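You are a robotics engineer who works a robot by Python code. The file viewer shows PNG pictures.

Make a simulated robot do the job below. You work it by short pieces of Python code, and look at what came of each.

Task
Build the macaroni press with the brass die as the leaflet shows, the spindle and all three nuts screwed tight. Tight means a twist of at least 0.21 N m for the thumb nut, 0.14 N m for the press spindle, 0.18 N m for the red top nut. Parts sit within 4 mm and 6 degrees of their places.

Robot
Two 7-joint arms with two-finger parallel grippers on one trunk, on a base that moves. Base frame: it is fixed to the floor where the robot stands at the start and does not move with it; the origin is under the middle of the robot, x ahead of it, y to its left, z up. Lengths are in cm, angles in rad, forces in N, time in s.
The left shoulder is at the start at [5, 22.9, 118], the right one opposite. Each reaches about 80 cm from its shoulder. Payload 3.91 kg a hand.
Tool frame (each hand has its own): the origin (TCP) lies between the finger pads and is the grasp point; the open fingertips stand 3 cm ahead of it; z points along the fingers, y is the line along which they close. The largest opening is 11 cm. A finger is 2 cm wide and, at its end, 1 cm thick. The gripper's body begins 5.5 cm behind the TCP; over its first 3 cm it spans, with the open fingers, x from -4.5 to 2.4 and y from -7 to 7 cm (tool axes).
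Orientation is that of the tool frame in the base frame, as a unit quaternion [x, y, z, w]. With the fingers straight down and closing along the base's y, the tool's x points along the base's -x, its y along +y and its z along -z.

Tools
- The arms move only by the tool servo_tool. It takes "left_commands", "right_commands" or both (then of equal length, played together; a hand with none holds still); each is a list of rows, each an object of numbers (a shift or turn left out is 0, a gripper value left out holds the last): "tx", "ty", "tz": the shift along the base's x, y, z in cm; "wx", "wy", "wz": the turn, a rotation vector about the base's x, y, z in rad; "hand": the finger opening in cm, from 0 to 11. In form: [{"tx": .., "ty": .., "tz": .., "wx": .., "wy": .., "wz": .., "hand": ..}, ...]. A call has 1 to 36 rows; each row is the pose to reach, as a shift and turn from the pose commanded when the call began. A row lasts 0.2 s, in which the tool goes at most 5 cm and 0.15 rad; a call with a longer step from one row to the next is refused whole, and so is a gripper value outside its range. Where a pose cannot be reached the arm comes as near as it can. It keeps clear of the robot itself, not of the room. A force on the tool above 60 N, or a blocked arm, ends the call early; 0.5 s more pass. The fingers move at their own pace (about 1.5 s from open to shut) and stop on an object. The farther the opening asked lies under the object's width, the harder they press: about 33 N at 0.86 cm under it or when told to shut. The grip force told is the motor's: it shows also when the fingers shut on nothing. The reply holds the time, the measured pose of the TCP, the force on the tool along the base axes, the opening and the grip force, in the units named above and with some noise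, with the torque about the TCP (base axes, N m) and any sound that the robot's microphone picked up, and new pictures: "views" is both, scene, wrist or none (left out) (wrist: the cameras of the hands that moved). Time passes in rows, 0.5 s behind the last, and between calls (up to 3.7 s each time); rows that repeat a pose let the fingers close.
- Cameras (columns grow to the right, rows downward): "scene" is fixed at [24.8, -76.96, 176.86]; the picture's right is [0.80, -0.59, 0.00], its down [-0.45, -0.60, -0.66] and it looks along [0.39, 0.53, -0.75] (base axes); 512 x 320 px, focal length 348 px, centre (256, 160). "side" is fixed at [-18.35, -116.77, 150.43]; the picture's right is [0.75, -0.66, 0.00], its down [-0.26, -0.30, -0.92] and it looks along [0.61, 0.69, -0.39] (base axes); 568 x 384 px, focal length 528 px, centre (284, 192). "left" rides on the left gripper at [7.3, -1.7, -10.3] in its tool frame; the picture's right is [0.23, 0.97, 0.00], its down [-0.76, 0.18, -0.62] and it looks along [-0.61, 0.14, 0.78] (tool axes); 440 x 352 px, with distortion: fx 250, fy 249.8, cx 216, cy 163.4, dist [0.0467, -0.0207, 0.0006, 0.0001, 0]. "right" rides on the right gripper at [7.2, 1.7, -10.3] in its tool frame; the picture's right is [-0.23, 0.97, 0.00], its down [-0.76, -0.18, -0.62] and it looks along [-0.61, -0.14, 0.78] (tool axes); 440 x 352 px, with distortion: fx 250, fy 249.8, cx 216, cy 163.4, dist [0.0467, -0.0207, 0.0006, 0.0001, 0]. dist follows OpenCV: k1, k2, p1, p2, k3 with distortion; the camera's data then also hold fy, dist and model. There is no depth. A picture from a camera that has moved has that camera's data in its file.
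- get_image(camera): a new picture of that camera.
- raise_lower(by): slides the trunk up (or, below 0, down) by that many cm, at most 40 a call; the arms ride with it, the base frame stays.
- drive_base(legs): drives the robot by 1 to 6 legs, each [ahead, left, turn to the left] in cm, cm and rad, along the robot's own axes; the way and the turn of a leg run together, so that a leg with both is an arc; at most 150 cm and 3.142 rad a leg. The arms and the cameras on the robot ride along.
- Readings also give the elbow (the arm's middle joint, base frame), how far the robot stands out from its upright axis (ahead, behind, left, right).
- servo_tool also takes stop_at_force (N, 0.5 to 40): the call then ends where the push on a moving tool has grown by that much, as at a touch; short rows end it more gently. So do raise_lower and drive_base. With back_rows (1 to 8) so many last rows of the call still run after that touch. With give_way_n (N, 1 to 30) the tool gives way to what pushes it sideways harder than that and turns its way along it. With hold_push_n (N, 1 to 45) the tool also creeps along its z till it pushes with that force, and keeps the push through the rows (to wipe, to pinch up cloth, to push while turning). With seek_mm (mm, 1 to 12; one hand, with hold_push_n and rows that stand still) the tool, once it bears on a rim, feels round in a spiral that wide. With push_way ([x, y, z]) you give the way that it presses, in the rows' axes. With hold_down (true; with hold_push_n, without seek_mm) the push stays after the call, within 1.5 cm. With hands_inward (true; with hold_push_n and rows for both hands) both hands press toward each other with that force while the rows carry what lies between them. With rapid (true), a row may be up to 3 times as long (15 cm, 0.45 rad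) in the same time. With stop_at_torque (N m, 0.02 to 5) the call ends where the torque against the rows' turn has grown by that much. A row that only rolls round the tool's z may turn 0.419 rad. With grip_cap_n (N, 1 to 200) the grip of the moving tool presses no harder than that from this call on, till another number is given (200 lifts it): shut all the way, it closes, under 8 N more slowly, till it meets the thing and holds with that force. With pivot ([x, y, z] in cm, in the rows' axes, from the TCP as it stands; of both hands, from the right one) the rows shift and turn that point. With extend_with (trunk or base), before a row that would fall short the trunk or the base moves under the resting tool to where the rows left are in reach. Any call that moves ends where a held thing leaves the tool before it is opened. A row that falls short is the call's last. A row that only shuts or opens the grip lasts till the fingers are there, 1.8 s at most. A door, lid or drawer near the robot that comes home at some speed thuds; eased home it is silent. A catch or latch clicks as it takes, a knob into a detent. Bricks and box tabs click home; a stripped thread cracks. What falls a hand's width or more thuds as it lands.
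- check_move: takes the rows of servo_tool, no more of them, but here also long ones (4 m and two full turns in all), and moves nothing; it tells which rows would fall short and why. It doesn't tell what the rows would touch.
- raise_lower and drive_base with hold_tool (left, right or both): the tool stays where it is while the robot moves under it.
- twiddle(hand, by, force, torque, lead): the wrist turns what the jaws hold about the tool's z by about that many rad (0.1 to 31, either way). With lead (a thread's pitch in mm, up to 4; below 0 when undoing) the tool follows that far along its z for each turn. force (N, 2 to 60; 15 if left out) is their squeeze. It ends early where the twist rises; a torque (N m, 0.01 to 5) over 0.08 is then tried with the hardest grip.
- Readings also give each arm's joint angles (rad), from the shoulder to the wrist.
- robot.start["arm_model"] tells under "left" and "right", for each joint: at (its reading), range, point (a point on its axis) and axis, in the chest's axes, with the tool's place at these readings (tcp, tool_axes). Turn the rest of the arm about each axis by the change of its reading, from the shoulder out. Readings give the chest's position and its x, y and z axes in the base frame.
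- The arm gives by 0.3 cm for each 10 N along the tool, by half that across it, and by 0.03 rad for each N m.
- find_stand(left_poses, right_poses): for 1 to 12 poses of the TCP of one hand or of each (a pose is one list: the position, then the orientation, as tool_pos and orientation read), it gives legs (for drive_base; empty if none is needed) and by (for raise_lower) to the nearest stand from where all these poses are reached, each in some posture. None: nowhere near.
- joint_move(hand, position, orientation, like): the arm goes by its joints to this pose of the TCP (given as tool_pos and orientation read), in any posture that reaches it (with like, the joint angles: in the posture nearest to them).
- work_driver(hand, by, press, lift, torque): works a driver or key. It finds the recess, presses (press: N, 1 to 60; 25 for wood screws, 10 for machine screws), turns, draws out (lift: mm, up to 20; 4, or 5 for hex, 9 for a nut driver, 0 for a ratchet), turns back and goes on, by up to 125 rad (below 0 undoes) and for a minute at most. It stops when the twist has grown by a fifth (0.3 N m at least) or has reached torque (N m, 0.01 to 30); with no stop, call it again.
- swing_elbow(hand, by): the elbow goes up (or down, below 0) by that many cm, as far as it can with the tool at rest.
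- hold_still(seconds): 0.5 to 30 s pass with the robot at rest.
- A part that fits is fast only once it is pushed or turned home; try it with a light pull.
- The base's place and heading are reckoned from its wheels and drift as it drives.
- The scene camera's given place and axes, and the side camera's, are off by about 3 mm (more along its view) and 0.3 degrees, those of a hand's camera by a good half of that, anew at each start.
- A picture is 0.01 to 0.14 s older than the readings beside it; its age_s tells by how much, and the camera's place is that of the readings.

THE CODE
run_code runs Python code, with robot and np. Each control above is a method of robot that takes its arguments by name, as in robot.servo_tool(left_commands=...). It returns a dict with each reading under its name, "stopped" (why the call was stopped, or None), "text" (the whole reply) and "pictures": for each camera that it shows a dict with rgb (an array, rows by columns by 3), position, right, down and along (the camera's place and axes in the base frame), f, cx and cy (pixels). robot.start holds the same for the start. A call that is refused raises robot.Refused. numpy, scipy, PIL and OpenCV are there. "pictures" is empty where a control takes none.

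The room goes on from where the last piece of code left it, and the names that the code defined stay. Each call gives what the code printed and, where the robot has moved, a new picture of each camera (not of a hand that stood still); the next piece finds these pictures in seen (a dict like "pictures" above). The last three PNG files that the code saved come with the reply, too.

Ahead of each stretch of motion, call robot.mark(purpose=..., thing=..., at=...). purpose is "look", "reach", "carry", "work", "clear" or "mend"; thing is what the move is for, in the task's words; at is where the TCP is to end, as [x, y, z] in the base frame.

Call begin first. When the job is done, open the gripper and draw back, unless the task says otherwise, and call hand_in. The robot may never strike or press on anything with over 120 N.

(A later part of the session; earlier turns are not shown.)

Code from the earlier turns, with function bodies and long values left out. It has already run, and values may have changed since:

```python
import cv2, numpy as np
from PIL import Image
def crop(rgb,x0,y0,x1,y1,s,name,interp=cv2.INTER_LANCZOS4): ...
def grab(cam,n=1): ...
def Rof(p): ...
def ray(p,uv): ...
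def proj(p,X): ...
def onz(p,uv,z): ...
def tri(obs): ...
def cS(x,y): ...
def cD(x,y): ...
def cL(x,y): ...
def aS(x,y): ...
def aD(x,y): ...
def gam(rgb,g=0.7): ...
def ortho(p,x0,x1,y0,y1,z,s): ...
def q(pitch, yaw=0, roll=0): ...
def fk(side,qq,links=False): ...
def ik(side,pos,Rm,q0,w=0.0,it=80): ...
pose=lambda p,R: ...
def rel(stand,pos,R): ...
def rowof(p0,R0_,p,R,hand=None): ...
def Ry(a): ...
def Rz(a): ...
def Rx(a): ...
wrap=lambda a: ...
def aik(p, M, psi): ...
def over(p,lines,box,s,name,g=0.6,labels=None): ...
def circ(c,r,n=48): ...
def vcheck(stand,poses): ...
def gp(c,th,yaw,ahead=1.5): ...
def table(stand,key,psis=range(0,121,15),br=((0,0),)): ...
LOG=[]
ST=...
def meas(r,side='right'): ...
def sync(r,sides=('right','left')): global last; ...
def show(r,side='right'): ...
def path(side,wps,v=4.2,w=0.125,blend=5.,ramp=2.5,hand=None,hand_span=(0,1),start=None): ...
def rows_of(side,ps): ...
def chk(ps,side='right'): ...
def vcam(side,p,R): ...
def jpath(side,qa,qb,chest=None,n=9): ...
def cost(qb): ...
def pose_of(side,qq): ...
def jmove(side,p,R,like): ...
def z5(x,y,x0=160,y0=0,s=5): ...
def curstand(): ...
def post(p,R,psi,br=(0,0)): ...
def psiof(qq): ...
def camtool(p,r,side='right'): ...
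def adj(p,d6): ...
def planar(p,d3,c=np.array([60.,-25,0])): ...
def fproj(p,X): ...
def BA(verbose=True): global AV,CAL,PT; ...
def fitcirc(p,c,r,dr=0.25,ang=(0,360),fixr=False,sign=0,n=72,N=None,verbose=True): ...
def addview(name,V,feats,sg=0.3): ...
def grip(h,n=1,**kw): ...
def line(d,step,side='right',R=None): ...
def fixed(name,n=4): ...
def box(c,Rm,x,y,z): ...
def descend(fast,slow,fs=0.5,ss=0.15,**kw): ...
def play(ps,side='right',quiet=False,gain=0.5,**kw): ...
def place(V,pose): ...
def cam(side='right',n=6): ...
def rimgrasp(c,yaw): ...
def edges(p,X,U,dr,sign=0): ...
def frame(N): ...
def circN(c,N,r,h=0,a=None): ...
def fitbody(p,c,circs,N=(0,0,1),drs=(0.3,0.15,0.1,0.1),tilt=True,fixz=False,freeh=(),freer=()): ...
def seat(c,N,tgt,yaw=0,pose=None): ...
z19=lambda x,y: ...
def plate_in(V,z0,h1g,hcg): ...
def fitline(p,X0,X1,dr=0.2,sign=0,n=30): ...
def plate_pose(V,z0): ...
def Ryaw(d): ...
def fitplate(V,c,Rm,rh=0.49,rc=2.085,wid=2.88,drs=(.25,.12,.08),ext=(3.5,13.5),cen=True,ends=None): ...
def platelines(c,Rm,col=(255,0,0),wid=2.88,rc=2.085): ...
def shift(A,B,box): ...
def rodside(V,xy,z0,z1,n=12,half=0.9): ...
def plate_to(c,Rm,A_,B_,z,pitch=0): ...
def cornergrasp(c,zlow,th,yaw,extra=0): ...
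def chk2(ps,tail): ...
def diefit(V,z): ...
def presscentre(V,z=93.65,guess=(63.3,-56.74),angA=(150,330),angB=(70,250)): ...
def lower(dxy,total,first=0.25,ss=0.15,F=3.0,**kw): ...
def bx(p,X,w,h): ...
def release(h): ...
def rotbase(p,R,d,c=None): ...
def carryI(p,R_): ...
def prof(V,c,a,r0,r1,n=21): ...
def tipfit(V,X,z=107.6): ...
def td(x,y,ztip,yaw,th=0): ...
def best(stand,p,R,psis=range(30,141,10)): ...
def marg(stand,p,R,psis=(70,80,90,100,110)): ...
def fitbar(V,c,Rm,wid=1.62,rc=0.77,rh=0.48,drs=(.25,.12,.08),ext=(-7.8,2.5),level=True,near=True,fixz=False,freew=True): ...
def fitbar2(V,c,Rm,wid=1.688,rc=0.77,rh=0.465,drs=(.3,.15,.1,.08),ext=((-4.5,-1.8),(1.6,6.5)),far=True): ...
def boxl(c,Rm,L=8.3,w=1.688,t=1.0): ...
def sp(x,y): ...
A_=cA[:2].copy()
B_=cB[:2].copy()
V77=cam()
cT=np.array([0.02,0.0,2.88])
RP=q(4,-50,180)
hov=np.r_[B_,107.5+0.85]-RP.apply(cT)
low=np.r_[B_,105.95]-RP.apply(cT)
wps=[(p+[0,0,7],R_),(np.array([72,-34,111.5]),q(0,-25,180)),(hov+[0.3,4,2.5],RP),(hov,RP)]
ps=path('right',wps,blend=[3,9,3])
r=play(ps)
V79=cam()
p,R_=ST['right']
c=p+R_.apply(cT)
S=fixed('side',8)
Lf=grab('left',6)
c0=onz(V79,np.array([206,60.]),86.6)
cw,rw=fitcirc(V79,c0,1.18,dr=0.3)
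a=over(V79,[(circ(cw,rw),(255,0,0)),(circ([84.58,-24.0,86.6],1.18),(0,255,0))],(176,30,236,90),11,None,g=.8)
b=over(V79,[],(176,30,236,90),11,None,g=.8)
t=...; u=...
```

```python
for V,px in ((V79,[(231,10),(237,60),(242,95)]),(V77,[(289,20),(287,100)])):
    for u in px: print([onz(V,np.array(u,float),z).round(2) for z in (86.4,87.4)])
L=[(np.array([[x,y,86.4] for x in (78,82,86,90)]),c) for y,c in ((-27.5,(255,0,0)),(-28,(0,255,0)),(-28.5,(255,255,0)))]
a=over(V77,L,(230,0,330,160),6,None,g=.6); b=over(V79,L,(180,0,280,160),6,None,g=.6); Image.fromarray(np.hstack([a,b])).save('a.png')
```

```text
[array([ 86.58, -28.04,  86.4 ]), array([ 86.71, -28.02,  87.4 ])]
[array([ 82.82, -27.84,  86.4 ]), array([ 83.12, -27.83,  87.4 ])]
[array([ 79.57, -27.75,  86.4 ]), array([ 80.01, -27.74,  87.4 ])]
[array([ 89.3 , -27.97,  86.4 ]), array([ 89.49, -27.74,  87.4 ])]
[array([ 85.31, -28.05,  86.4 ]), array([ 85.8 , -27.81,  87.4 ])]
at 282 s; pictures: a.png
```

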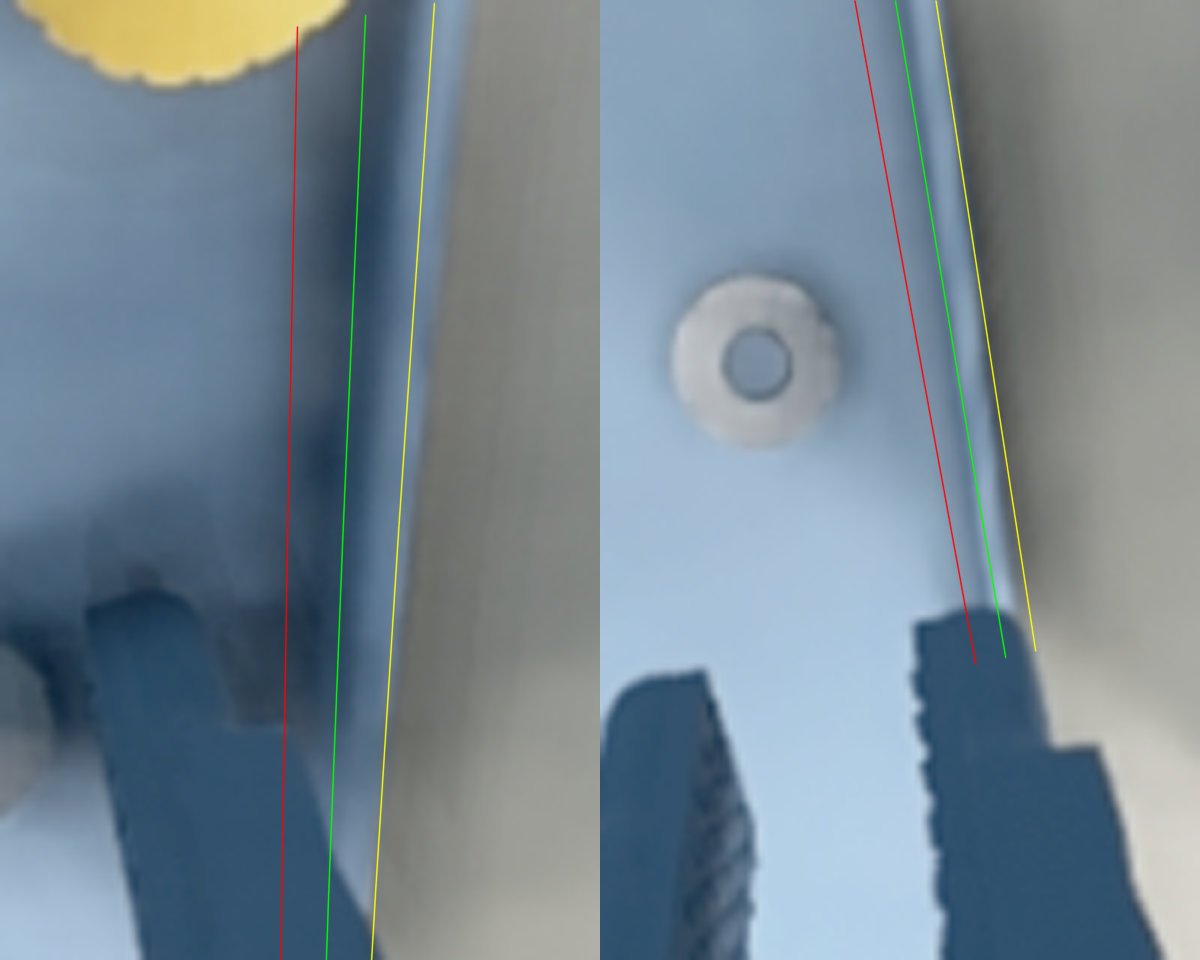

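```python
gW,RW=td(83.45,-25.13,86.5,0)
robot.mark(purpose='mend',thing='washer',at=[float(a) for a in gW])
r=play(path('right',[(gW+[0,0,3.5],RW),(gW+[0,0,1.0],RW)],v=2.5,blend=2,hand=3.05))
V80=cam(); p,R_=ST['right']
cw,rw=fitcirc(V80,[83.47,-25.18,86.6],1.18,dr=0.25,ang=[(110,250)]); d=cw[:2]-p[:2]; print(d)
g2=np.r_[cw[0],cw[1]+0.03,89.5]
r=play([(g2+[0,0,z],RW,None) for z in (0.7,0.45,0.25,0.1,-0.05,-0.2,-0.35,-0.5)],stop_at_force=3,gain=0)
V81=cam(); p,R_=ST['right']
cw,rw=fitcirc(V81,[p[0],p[1],p[2]-2.88],1.17,dr=0.25,ang=[(110,250)]); print(R_.inv().apply(cw-p))
over(V81,[],(170,85,280,175),9,'a.png',g=0.6);
```

```text
err [ 0.11  0.08 -0.12] [-0.002 -0.002 -0.004]
t=284.1 stop=None pos=[ 83.56 -25.05  90.38] z=[ 0.002 -0.002 -1.   ] F=[-0.2, -0.5, -0.1] T=[-0.01, 0.01, -0.03] gap=3.06 grip=0.1
   q=[1.148, 0.983, -1.522, 0.836, -1.541, 1.187, 0.216] elbow=[55.79, -28.85, 120.66]
    {"right joints allow a turn about the tool's z of": [2.793, -3.142], 'stops so far': 1}
   circle [ 83.543 -25.2    86.6  ] r 1.173 res 0.002 n 28
[ 0.038 -0.11 ]
t=286.1 stop=stopped in row 7 (right hand): the force on the tool changed by as much as was asked; the commanded pose now lies on the row's line, as far along as the tool got pos=[ 83.56 -25.08  89.52] z=[ 0.002 -0.004 -1.   ] F=[-0.7, -0.2, 0.6] T=[0.0, -0.01, 0.03] gap=3.06 grip=0.3
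   q=[1.131, 0.963, -1.52, 0.805, -1.534, 1.171, 0.192] elbow=[56.17, -28.51, 120.1]
    {"right joints allow a turn about the tool's z of": [2.793, -3.142], 'stops so far': 1, 'stopped in row 7 (right hand)': "the force on the tool changed by as much as was asked; the commanded pose now lies on the row's line, as far along as the tool got"}
   circle [ 83.623 -25.148  86.64 ] r 1.163 res 0.002 n 28
[0.057 0.056 2.88 ]
at 286 s; pictures: scene, right, side, a.png
```

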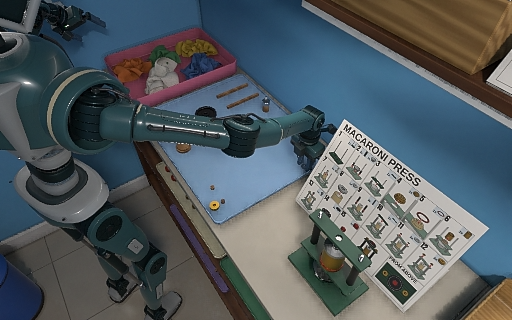

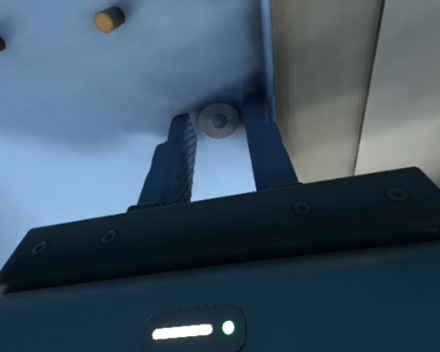

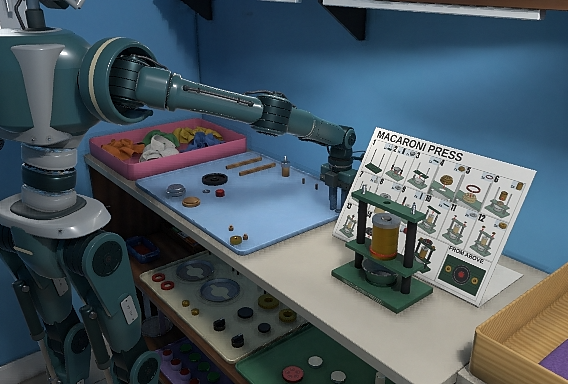

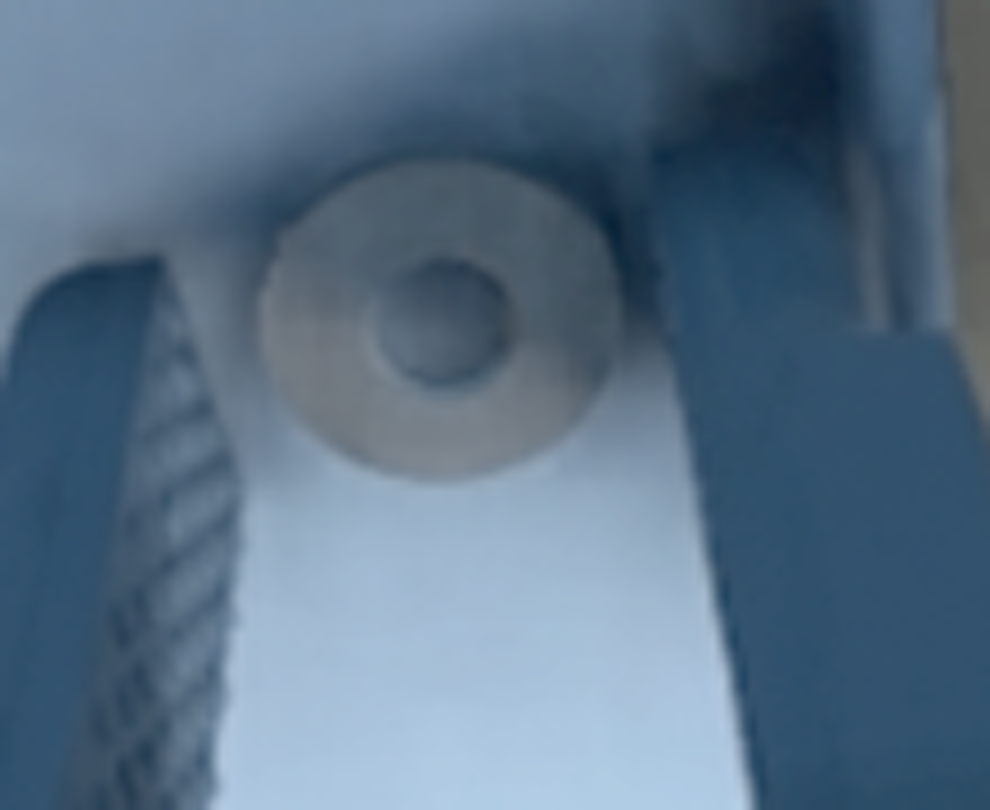

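```python
r=grip(1.8,n=2,grip_cap_n=4)
V82=cam(); p,R_=ST['right']
def wfit(V,p,R_,zt=2.88):
    c=p+R_.apply([0,0,zt]); cw,rw=fitcirc(V,c,1.16,dr=0.3,ang=[(a+np.degrees(np.arctan2(*R_.as_matrix()[1::-1,0])),b+np.degrees(np.arctan2(*R_.as_matrix()[1::-1,0]))) for a,b in((-45,45),(135,225))],verbose=False)
    ch,rh=fitcirc(V,cw,0.46,dr=0.15,verbose=False); print('   washer in tool',R_.inv().apply(cw-p).round(3),round(rw,3),'hole',R_.inv().apply(ch-p).round(3),round(rh,3)); return cw
wfit(V82,p,R_)
r=play([(p+[0,0,z],R_,None) for z in (0.15,0.45,0.85,1.25,1.5)])
V83=cam(); p,R_=ST['right']; wfit(V83,p,R_)
a=over(V82,[],(190,90,250,150),11,None,g=0.7); b=over(V83,[],(190,90,250,150),11,None,g=0.7); Image.fromarray(np.hstack([a,b])).save('a.png')
```

```text
t=287.4 stop=None pos=[ 83.47 -25.21  89.55] z=[ 0.    -0.004 -1.   ] F=[0.5, 0.1, -0.7] T=[0.01, -0.01, 0.02] gap=2.19 grip=4.7
   q=[1.131, 0.963, -1.518, 0.799, -1.534, 1.171, 0.188] elbow=[56.17, -28.51, 120.1]
    {"right joints allow a turn about the tool's z of": [2.793, -3.142], 'stops so far': 1}
   washer in tool [ 0.079 -0.002  2.88 ] 1.185 hole [0.124 0.028 2.88 ] 0.456
   err [-0.18 -0.11 -0.08] [-0.     0.002 -0.   ]
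t=288.6 stop=None pos=[ 83.38 -25.19  90.94] z=[ 0.    -0.004 -1.   ] F=[0.2, -0.2, -0.2] T=[0.01, -0.01, -0.02] gap=2.19 grip=4.3
   q=[1.157, 0.993, -1.518, 0.848, -1.545, 1.199, 0.209] elbow=[55.49, -29.08, 120.75]
    {"right joints allow a turn about the tool's z of": [2.793, -3.142], 'stops so far': 1}
   washer in tool [ 0.138 -0.     2.88 ] 1.233 hole [0.157 0.016 2.88 ] 0.433
at 289 s; pictures: scene, right, side, a.png
```

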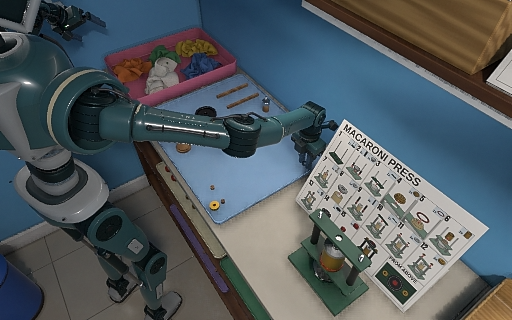

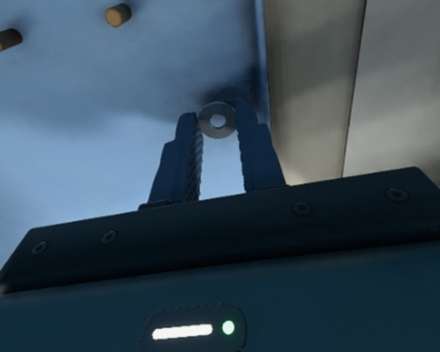

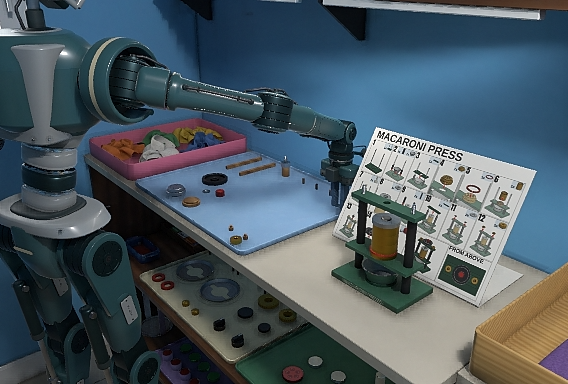

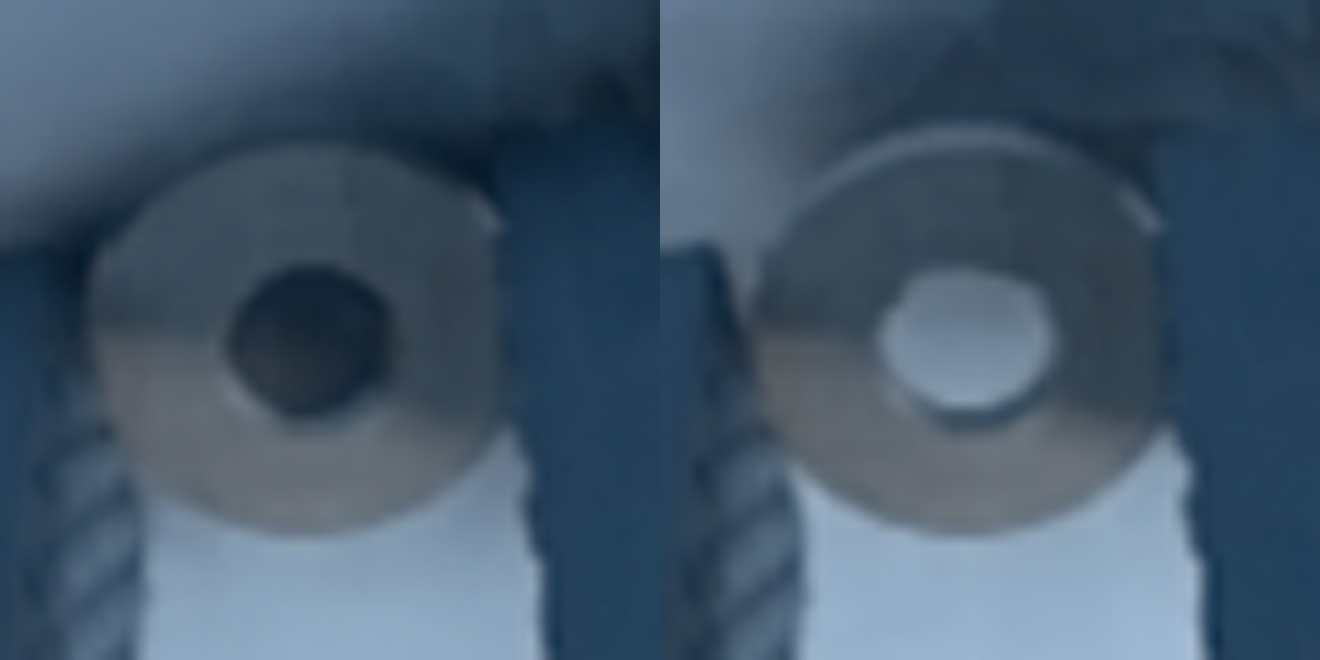

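```python
p,R_=ST['right']; cT=np.array([0.1,0.0,2.88])
RP=q(4,-40,180); hov=np.r_[B_,107.5+0.85]-RP.apply(cT); low=np.r_[B_,105.95]-RP.apply(cT)
m1=(np.array([75.5,-29.5,101.]),q(0,-12,180))
ps=path('right',[(p+[-0.5,0,2],R_),m1],v=1.4,w=0.05,blend=2,ramp=4); print(len(ps),chk2(ps,[(np.array([66,-46,112.]),RP),(hov,RP),(low,RP)]))
robot.mark(purpose='carry',thing='washer onto the far rod',at=[float(a) for a in low])
r=play(ps); V84=cam(); p,R_=ST['right']; wfit(V84,p,R_)
a=over(V83,[],(190,90,250,150),11,None,g=0.7); b=over(V84,[],(190,90,250,150),11,None,g=0.7); Image.fromarray(np.hstack([a,b])).save('a.png')
```

```text
14 every row is in reach
   err [ 0.04 -0.03 -0.1 ] [ 0.006 -0.001 -0.003]
t=291.7 stop=None pos=[ 75.54 -29.53 100.9 ] z=[ 0.001  0.006 -1.   ] F=[-0.5, -0.1, 0.2] T=[0.0, -0.01, 0.03] gap=2.19 grip=4.6
   q=[1.255, 1.428, -1.468, 1.424, -1.58, 1.354, 0.576] elbow=[47.55, -38.09, 126.42]
    {"right joints allow a turn about the tool's z of": [2.443, -3.491], 'stops so far': 1}
   washer in tool [ 0.082 -0.004  2.88 ] 1.182 hole [0.149 0.006 2.88 ] 0.44
at 292 s; pictures: scene, right, side, a.png
```

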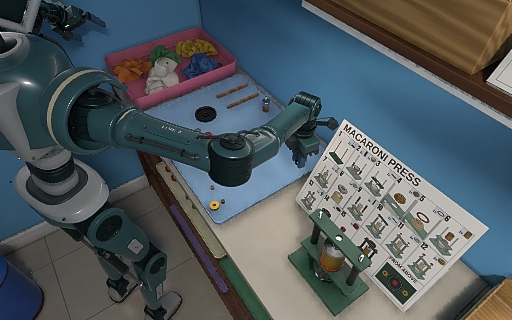

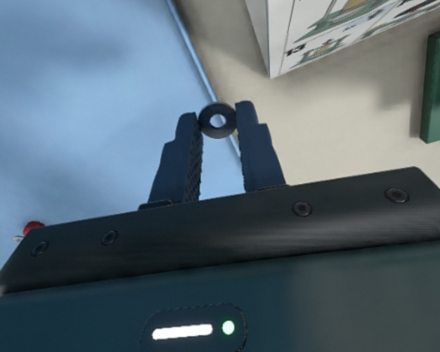

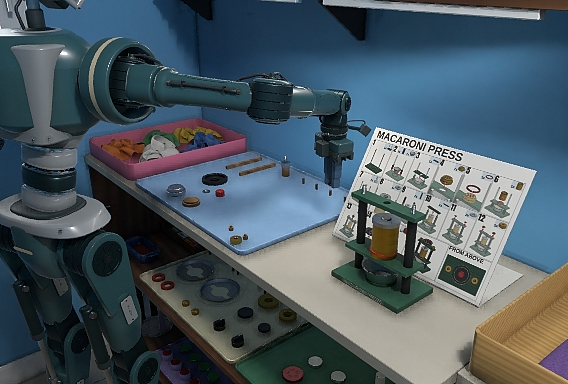

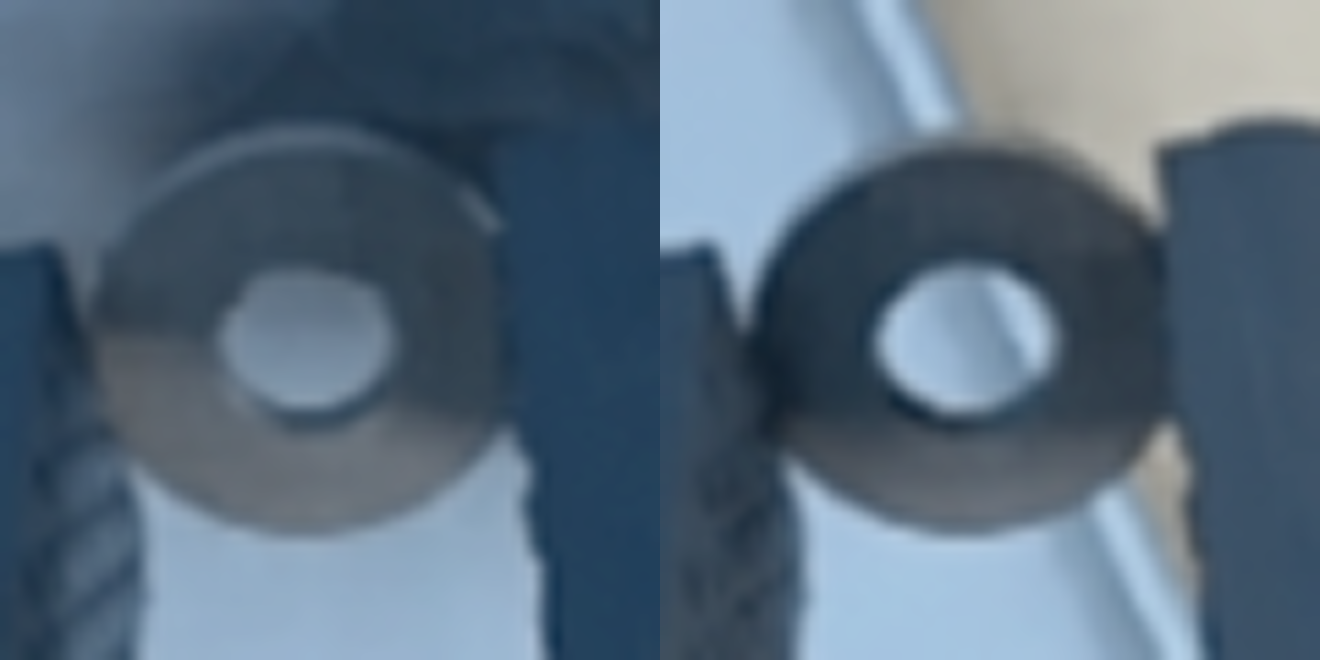

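```python
cT=np.array([0.08,0.0,2.88]); hov=np.r_[B_,107.5+0.85]-RP.apply(cT)
ps=path('right',[(np.array([67.5,-45,112.]),q(2,-30,180)),(hov+[0.5,2.5,1.2],RP),(hov,RP)],v=1.55,w=0.05,blend=[8,2],ramp=4); t=chk2(ps,[(low,RP)]); print(len(ps),t); assert 'every' in t
r=play(ps); V85=cam(); p,R_=ST['right']; c=p+R_.apply(cT); print(c); wfit(V85,p,R_)
a=over(V85,[(circ(c,1.17),(255,0,0)),(circ(c,0.5),(255,0,0)),(circ(np.r_[B_,107.5],.3),(0,255,0)),(circ(np.r_[B_,105.68],.47),(0,255,0))],(185,75,255,155),9,None,g=0.8);
b=over(V85,[],(185,75,255,155),9,None,g=0.8); Image.fromarray(np.hstack([a,b])).save('a.png')
```

```text
30 every row is in reach
   err [-0.055  0.037 -0.007] [ 0.006 -0.001 -0.005]
t=298.2 stop=None pos=[ 62.72 -63.03 111.21] z=[ 0.054 -0.039 -0.998] F=[0.0, -0.3, -1.9] T=[-0.03, 0.0, -0.03] gap=2.19 grip=4.3
   q=[1.278, 1.712, -1.286, 0.649, -1.538, 1.532, 0.012] elbow=[39.82, -41.7, 129.09]
    {"right joints allow a turn about the tool's z of": [2.967, -2.967], 'stops so far': 1}
[ 62.963 -63.22  108.346]
   washer in tool [0.148 0.003 2.89 ] 1.198 hole [ 0.126 -0.022  2.889] 0.445
at 298 s; pictures: scene, right, side, a.png
```

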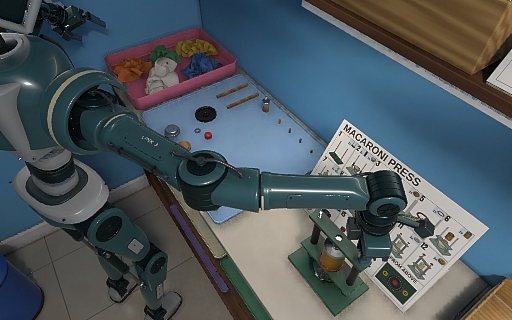

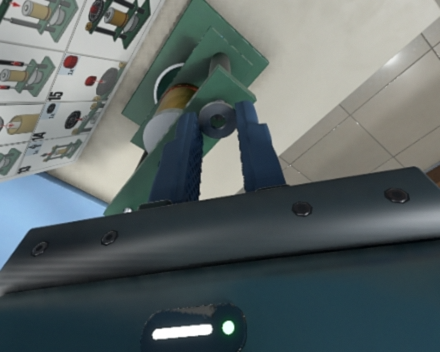

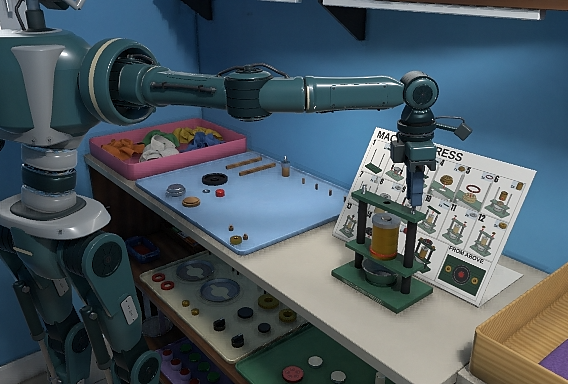

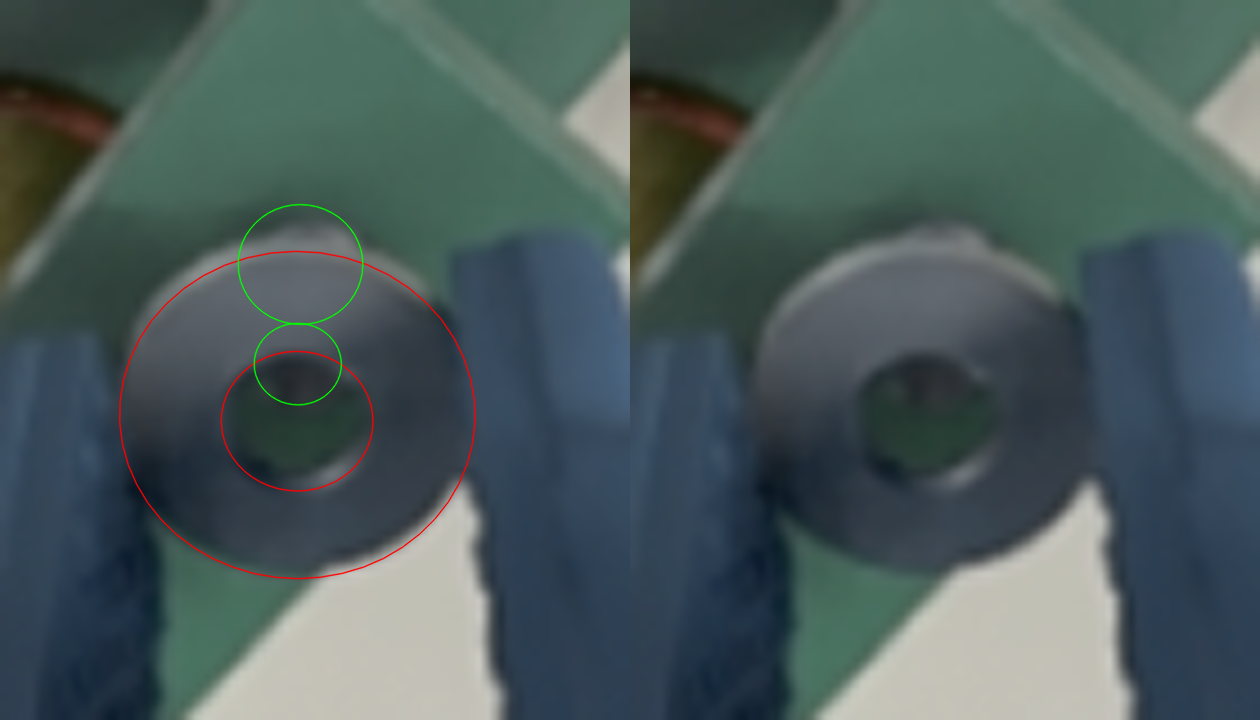

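```python
p,R_=ST['right']
zs=[0.2,0.4,0.6,0.8,1.0,1.3,1.6,1.9,2.1,2.25]
r=play([(p+[-0.05,-0.04,-z],R_,None) for z in zs],stop_at_force=3.5,gain=0)
V86=cam(); over(V86,[],(180,85,260,165),10,'a.png',g=0.8);
S=fixed('side',8); over(S,[],(395,185,440,230),16,'b.png',g=0.7);
```

```text
err [ 0.043 -0.012  0.096] [ 0.003 -0.    -0.002]
t=300.6 stop=None pos=[ 62.74 -63.1  109.06] z=[ 0.054 -0.039 -0.998] F=[0.0, -0.5, 0.6] T=[-0.01, -0.04, 0.0] gap=2.19 grip=4.4
   q=[1.26, 1.71, -1.395, 0.649, -1.436, 1.459, 0.009] elbow=[39.7, -41.79, 128.86]
    {"right joints allow a turn about the tool's z of": [2.967, -2.967], 'stops so far': 1}
at 301 s; pictures: scene, right, side, a.png, b.png
```

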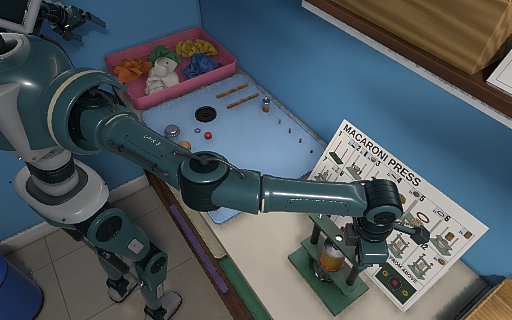

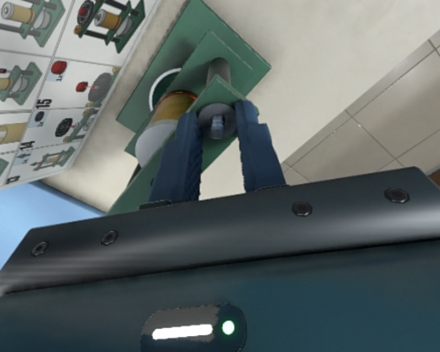

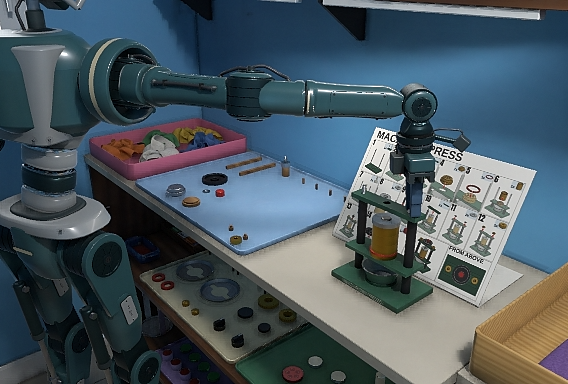

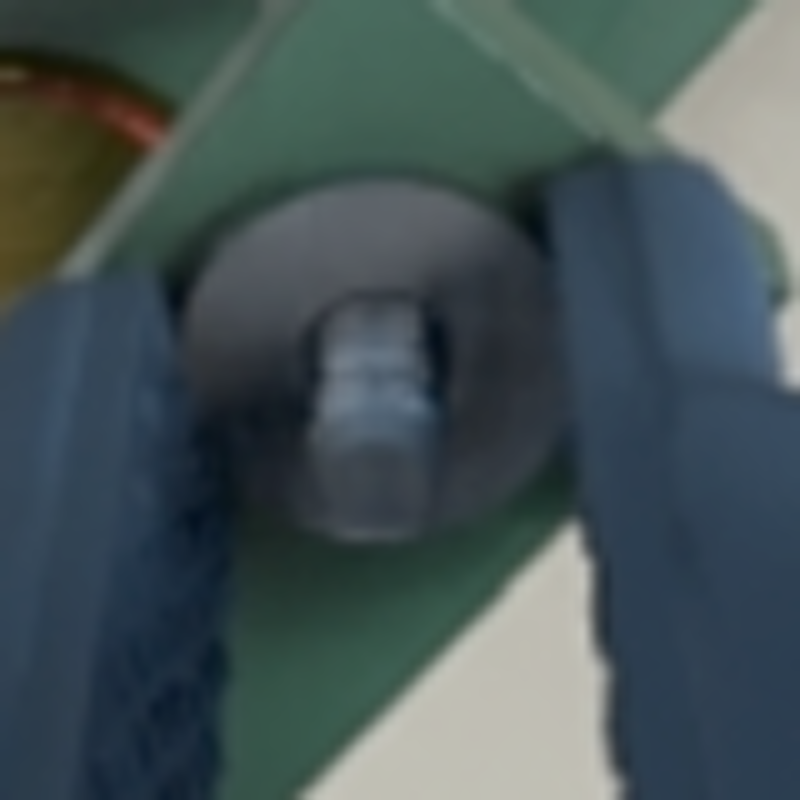

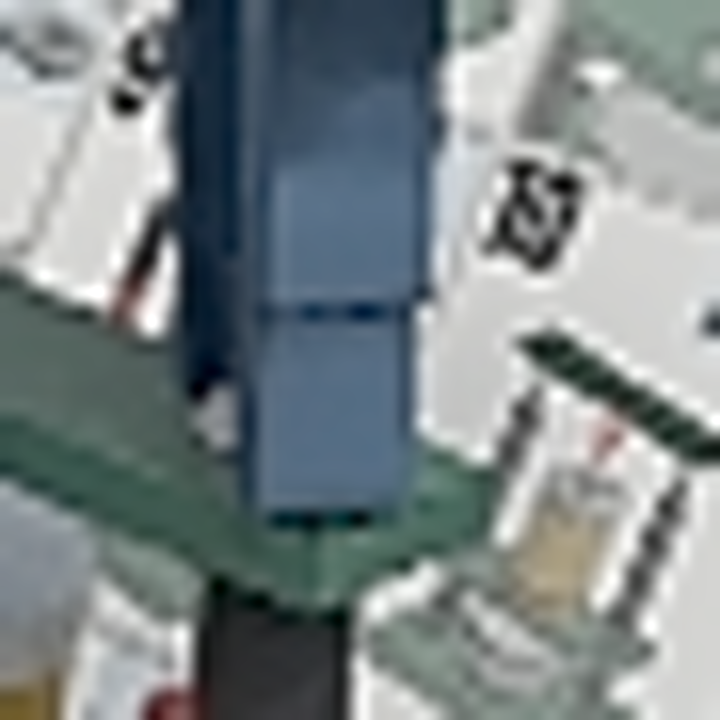

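```python
p,R_=ST['right']
robot.mark(purpose='clear',thing='washer',at=[float(a) for a in p+[0,0,4]])
r=release(3.1); p,R_=ST['right']
W1=np.array([63.25,11.9,86.6]); gW,RW=td(W1[0],W1[1],86.45,15); preW=gW+[0,0,1.8]
wps=[(p+[0,0,4.2],R_),(np.array([64.5,-38,113.]),q(0,-22,180)),(preW+[0,-3,7],RW),(preW,RW)]
ps=path('right',wps,blend=[2,10,5]); t=chk2(ps,[(gW,RW),(gW+[0,0,5],RW)]); print(len(ps),t); assert 'every' in t
robot.mark(purpose='reach',thing='second washer',at=[float(a) for a in gW])
r=play(ps); V87=cam()
cw,rw=fitcirc(V87,W1,1.18,dr=0.4,ang=[(110,280)]); ch,rh=fitcirc(V87,cw,0.5,dr=0.2)
u=proj(V87,W1).astype(int)
im=over(V87,[(circ(cw,rw),(255,0,0)),(circ(ch,rh),(0,255,0))],(u[0]-30,u[1]-30,u[0]+30,u[1]+30),11,'a.png',g=.8)
S=fixed('side',8); over(S,[],(350,185,440,230),12,'b.png',g=0.7);
```

```text
t=301.4 stop=None pos=[ 62.73 -63.1  109.06] z=[ 0.053 -0.041 -0.998] F=[0.1, 0.5, 0.0] T=[-0.01, -0.03, 0.02] gap=3.08 grip=0.0
   q=[1.26, 1.709, -1.395, 0.648, -1.436, 1.459, 0.007] elbow=[39.7, -41.79, 128.86]
    {"right joints allow a turn about the tool's z of": [2.967, -2.967], 'stops so far': 1}
23 every row is in reach
   err [-0.01  0.04  0.04] [ 0.    -0.     0.003]
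t=306.5 stop=None pos=[63.24 11.94 91.29] z=[ 0.  0. -1.] F=[-0.6, 0.1, 0.4] T=[-0.01, -0.01, 0.03] gap=3.08 grip=0.0
   q=[1.15, 0.569, -1.587, 1.655, -1.951, 1.367, 1.232] elbow=[59.26, -17.24, 117.39]
    {"right joints allow a turn about the tool's z of": [2.269, -4.189], 'stops so far': 1}
   circle [63.194 11.982 86.6  ] r 1.183 res 0.001 n 34
   circle [63.246 11.97  86.6  ] r 0.495 res 0.025 n 72
at 306 s; pictures: scene, right, side, a.png, b.png
```

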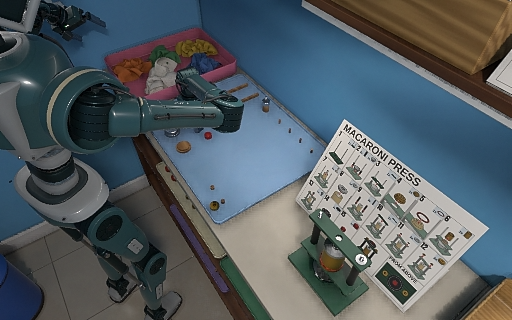

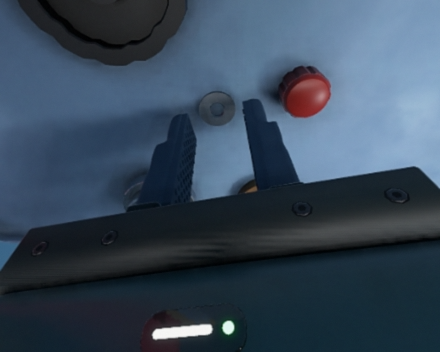

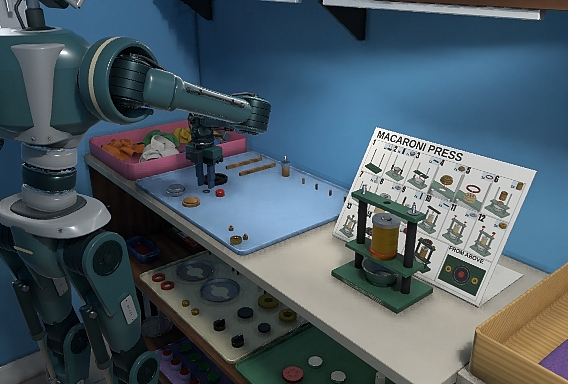

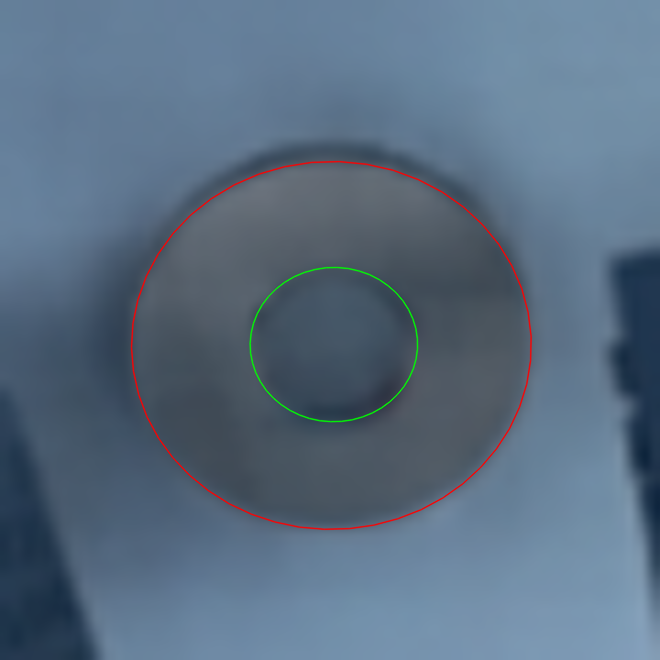

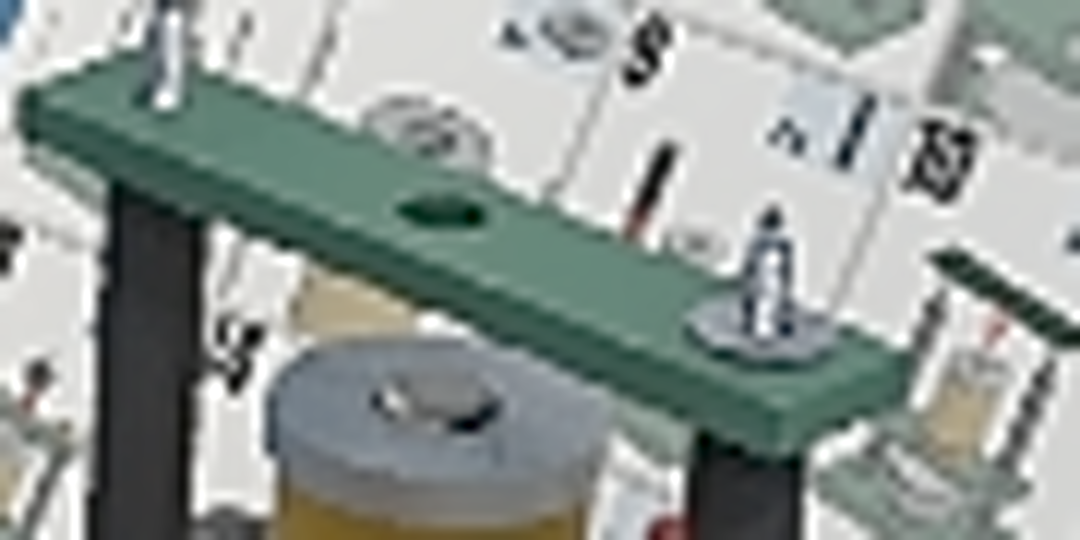

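```python
p,R_=ST['right']; g2=np.r_[63.21,11.98,89.45]
r=play([(g2+[0,0,z],RW,None) for z in (1.45,1.05,0.7,0.45,0.25,0.1,-0.05,-0.2,-0.35,-0.5,-0.65)],stop_at_force=3,gain=0)
assert r['stopped'] is not None and ST['right'][0][2]<89.7
V88=cam(); p,R_=ST['right']
cw,rw=fitcirc(V88,[p[0],p[1],p[2]-2.88],1.17,dr=0.25,ang=[(125,265)]); e=R_.inv().apply(cw-p); print(e); assert abs(e[1])<0.2 and abs(e[0])<0.3
r=grip(1.8,n=2,grip_cap_n=4); V89=cam(); wfit(V89,p,R_)
RP=q(0,-20,180); cT=np.array([e[0],0,2.88]); hov=np.r_[A_,107.5+0.85]-RP.apply(cT); low=np.r_[A_,105.95]-RP.apply(cT)
m1=(np.array([63.5,-14,103.]),q(0,0,180))
ps=[(p+[0,0,z],R_,None) for z in (0.15,0.5)]+path('right',[(p+[0,-0.3,4.5],R_),m1],v=1.55,w=0.05,blend=3,ramp=2.5,start=(p+[0,0,0.5],R_))
t=chk2(ps,[(hov+[0,5,1.5],RP),(hov,RP),(low,RP)]); print(len(ps),t); assert 'every' in t
robot.mark(purpose='carry',thing='second washer onto the near rod',at=[float(a) for a in low])
r=play(ps); V90=cam(); p,R_=ST['right']; wfit(V90,p,R_)
a=over(V89,[],(190,90,250,150),11,None,g=0.7); b=over(V90,[],(190,90,250,150),11,None,g=0.7); Image.fromarray(np.hstack([a,b])).save('a.png')
```

```text
t=308.7 stop=stopped in row 9 (right hand): the force on the tool changed by as much as was asked; the commanded pose now lies on the row's line, as far along as the tool got pos=[63.17 11.84 89.54] z=[ 0.  0. -1.] F=[-1.2, -0.4, 0.6] T=[0.0, 0.03, 0.02] gap=3.08 grip=0.2
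   q=[1.121, 0.553, -1.599, 1.62, -1.976, 1.333, 1.225] elbow=[58.99, -17.1, 116.66]
    {"right joints allow a turn about the tool's z of": [2.269, -4.189], 'stops so far': 1, 'stopped in row 9 (right hand)': "the force on the tool changed by as much as was asked; the commanded pose now lies on the row's line, as far along as the tool got"}
   circle [63.244 11.806 86.66 ] r 1.187 res 0.007 n 28
[0.063 0.052 2.88 ]
t=310.3 stop=None pos=[63.39 11.8  89.62] z=[ 0.  0. -1.] F=[0.5, 0.2, -0.2] T=[0.01, 0.04, -0.02] gap=2.21 grip=4.0
   q=[1.121, 0.553, -1.599, 1.618, -1.974, 1.333, 1.223] elbow=[58.99, -17.1, 116.66]
    {"right joints allow a turn about the tool's z of": [2.269, -4.189], 'stops so far': 1}
   washer in tool [-0.025  0.005  2.88 ] 1.247 hole [-0.067  0.046  2.88 ] 0.468
25 every row is in reach
   err [ 0.03 -0.16 -0.05] [ 0.    -0.004 -0.004]
t=315.7 stop=None pos=[ 63.53 -14.16 102.95] z=[ 0.004 -0.    -1.   ] F=[0.5, 0.0, 0.5] T=[0.02, -0.02, -0.01] gap=2.21 grip=3.5
   q=[1.204, 1.449, -1.407, 2.117, -1.716, 1.421, 1.047] elbow=[46.63, -38.65, 126.52]
    {"right joints allow a turn about the tool's z of": [1.92, -4.014], 'stops so far': 1}
   washer in tool [-0.028  0.003  2.88 ] 1.236 hole [-0.02   0.001  2.88 ] 0.437
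at 316 s; pictures: scene, right, side, a.png
```

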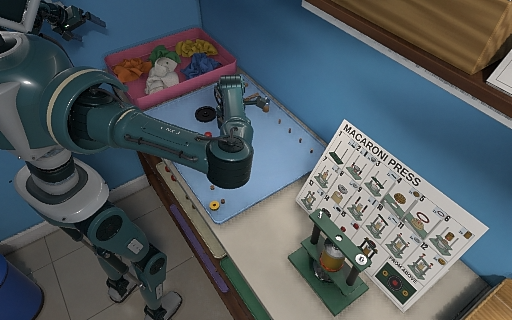

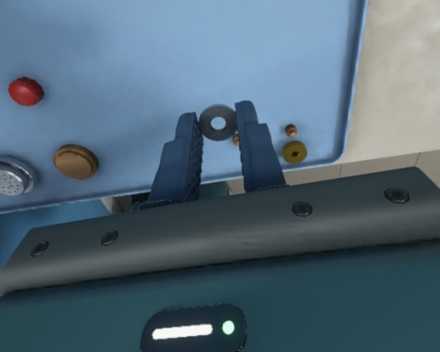

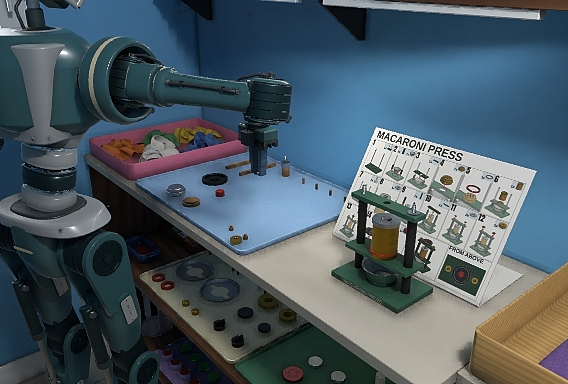

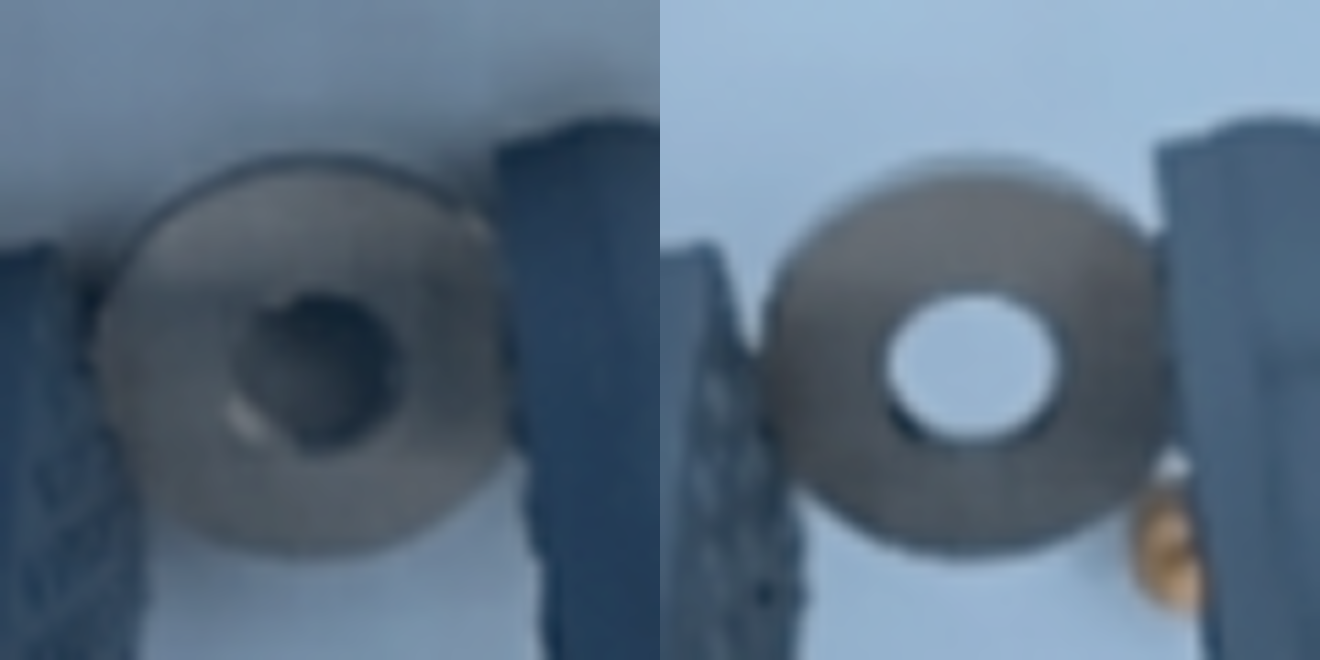

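```python
n1c,_=fitcirc(V90,onz(V90,np.array([294.5,153.5]),87.8),0.5,dr=0.25)
cT=np.array([-0.07,0.0,2.88]); hov=np.r_[A_,107.5+0.85]-RP.apply(cT)
ps=path('right',[(hov+[0,5,1.3],RP),(hov,RP)],v=1.6,w=0.05,blend=3,ramp=4); t=chk2(ps,[(low,RP)]); print(len(ps),t); assert 'every' in t
r=play(ps); V91=cam(); p,R_=ST['right']; c=p+R_.apply(cT); print(c)
a=over(V91,[(circ(c,1.17),(255,0,0)),(circ(c,0.5),(255,0,0)),(circ(np.r_[A_,107.5],.3),(0,255,0)),(circ(np.r_[A_,105.68],.47),(0,255,0))],(185,75,255,155),9,None,g=0.7);
b=over(V91,[],(185,75,255,155),9,None,g=0.7); Image.fromarray(np.hstack([a,b])).save('a.png')
```

```text
circle [ 50.317 -21.043  87.8  ] r 0.405 res 0.008 n 72
28 every row is in reach
t=317.2 stop=stopped in row 6 (right hand): the held thing left the tool; the commanded pose is now the measured one pos=[ 63.83 -16.96 103.84] z=[ 0.004  0.002 -1.   ] F=[-0.1, -0.7, -0.4] T=[-0.04, 0.01, -0.01] gap=1.81 grip=0.0
   q=[1.197, 1.538, -1.381, 2.107, -1.679, 1.415, 0.977] elbow=[44.38, -39.84, 127.76]
    {"right joints allow a turn about the tool's z of": [1.92, -3.84], 'heard': 'thud', 'stops so far': 1, 'stopped in row 6 (right hand)': 'the held thing left the tool; the commanded pose is now the measured one'}
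[ 63.772 -16.952 100.96 ]
at 317 s; pictures: scene, right, side, a.png
```

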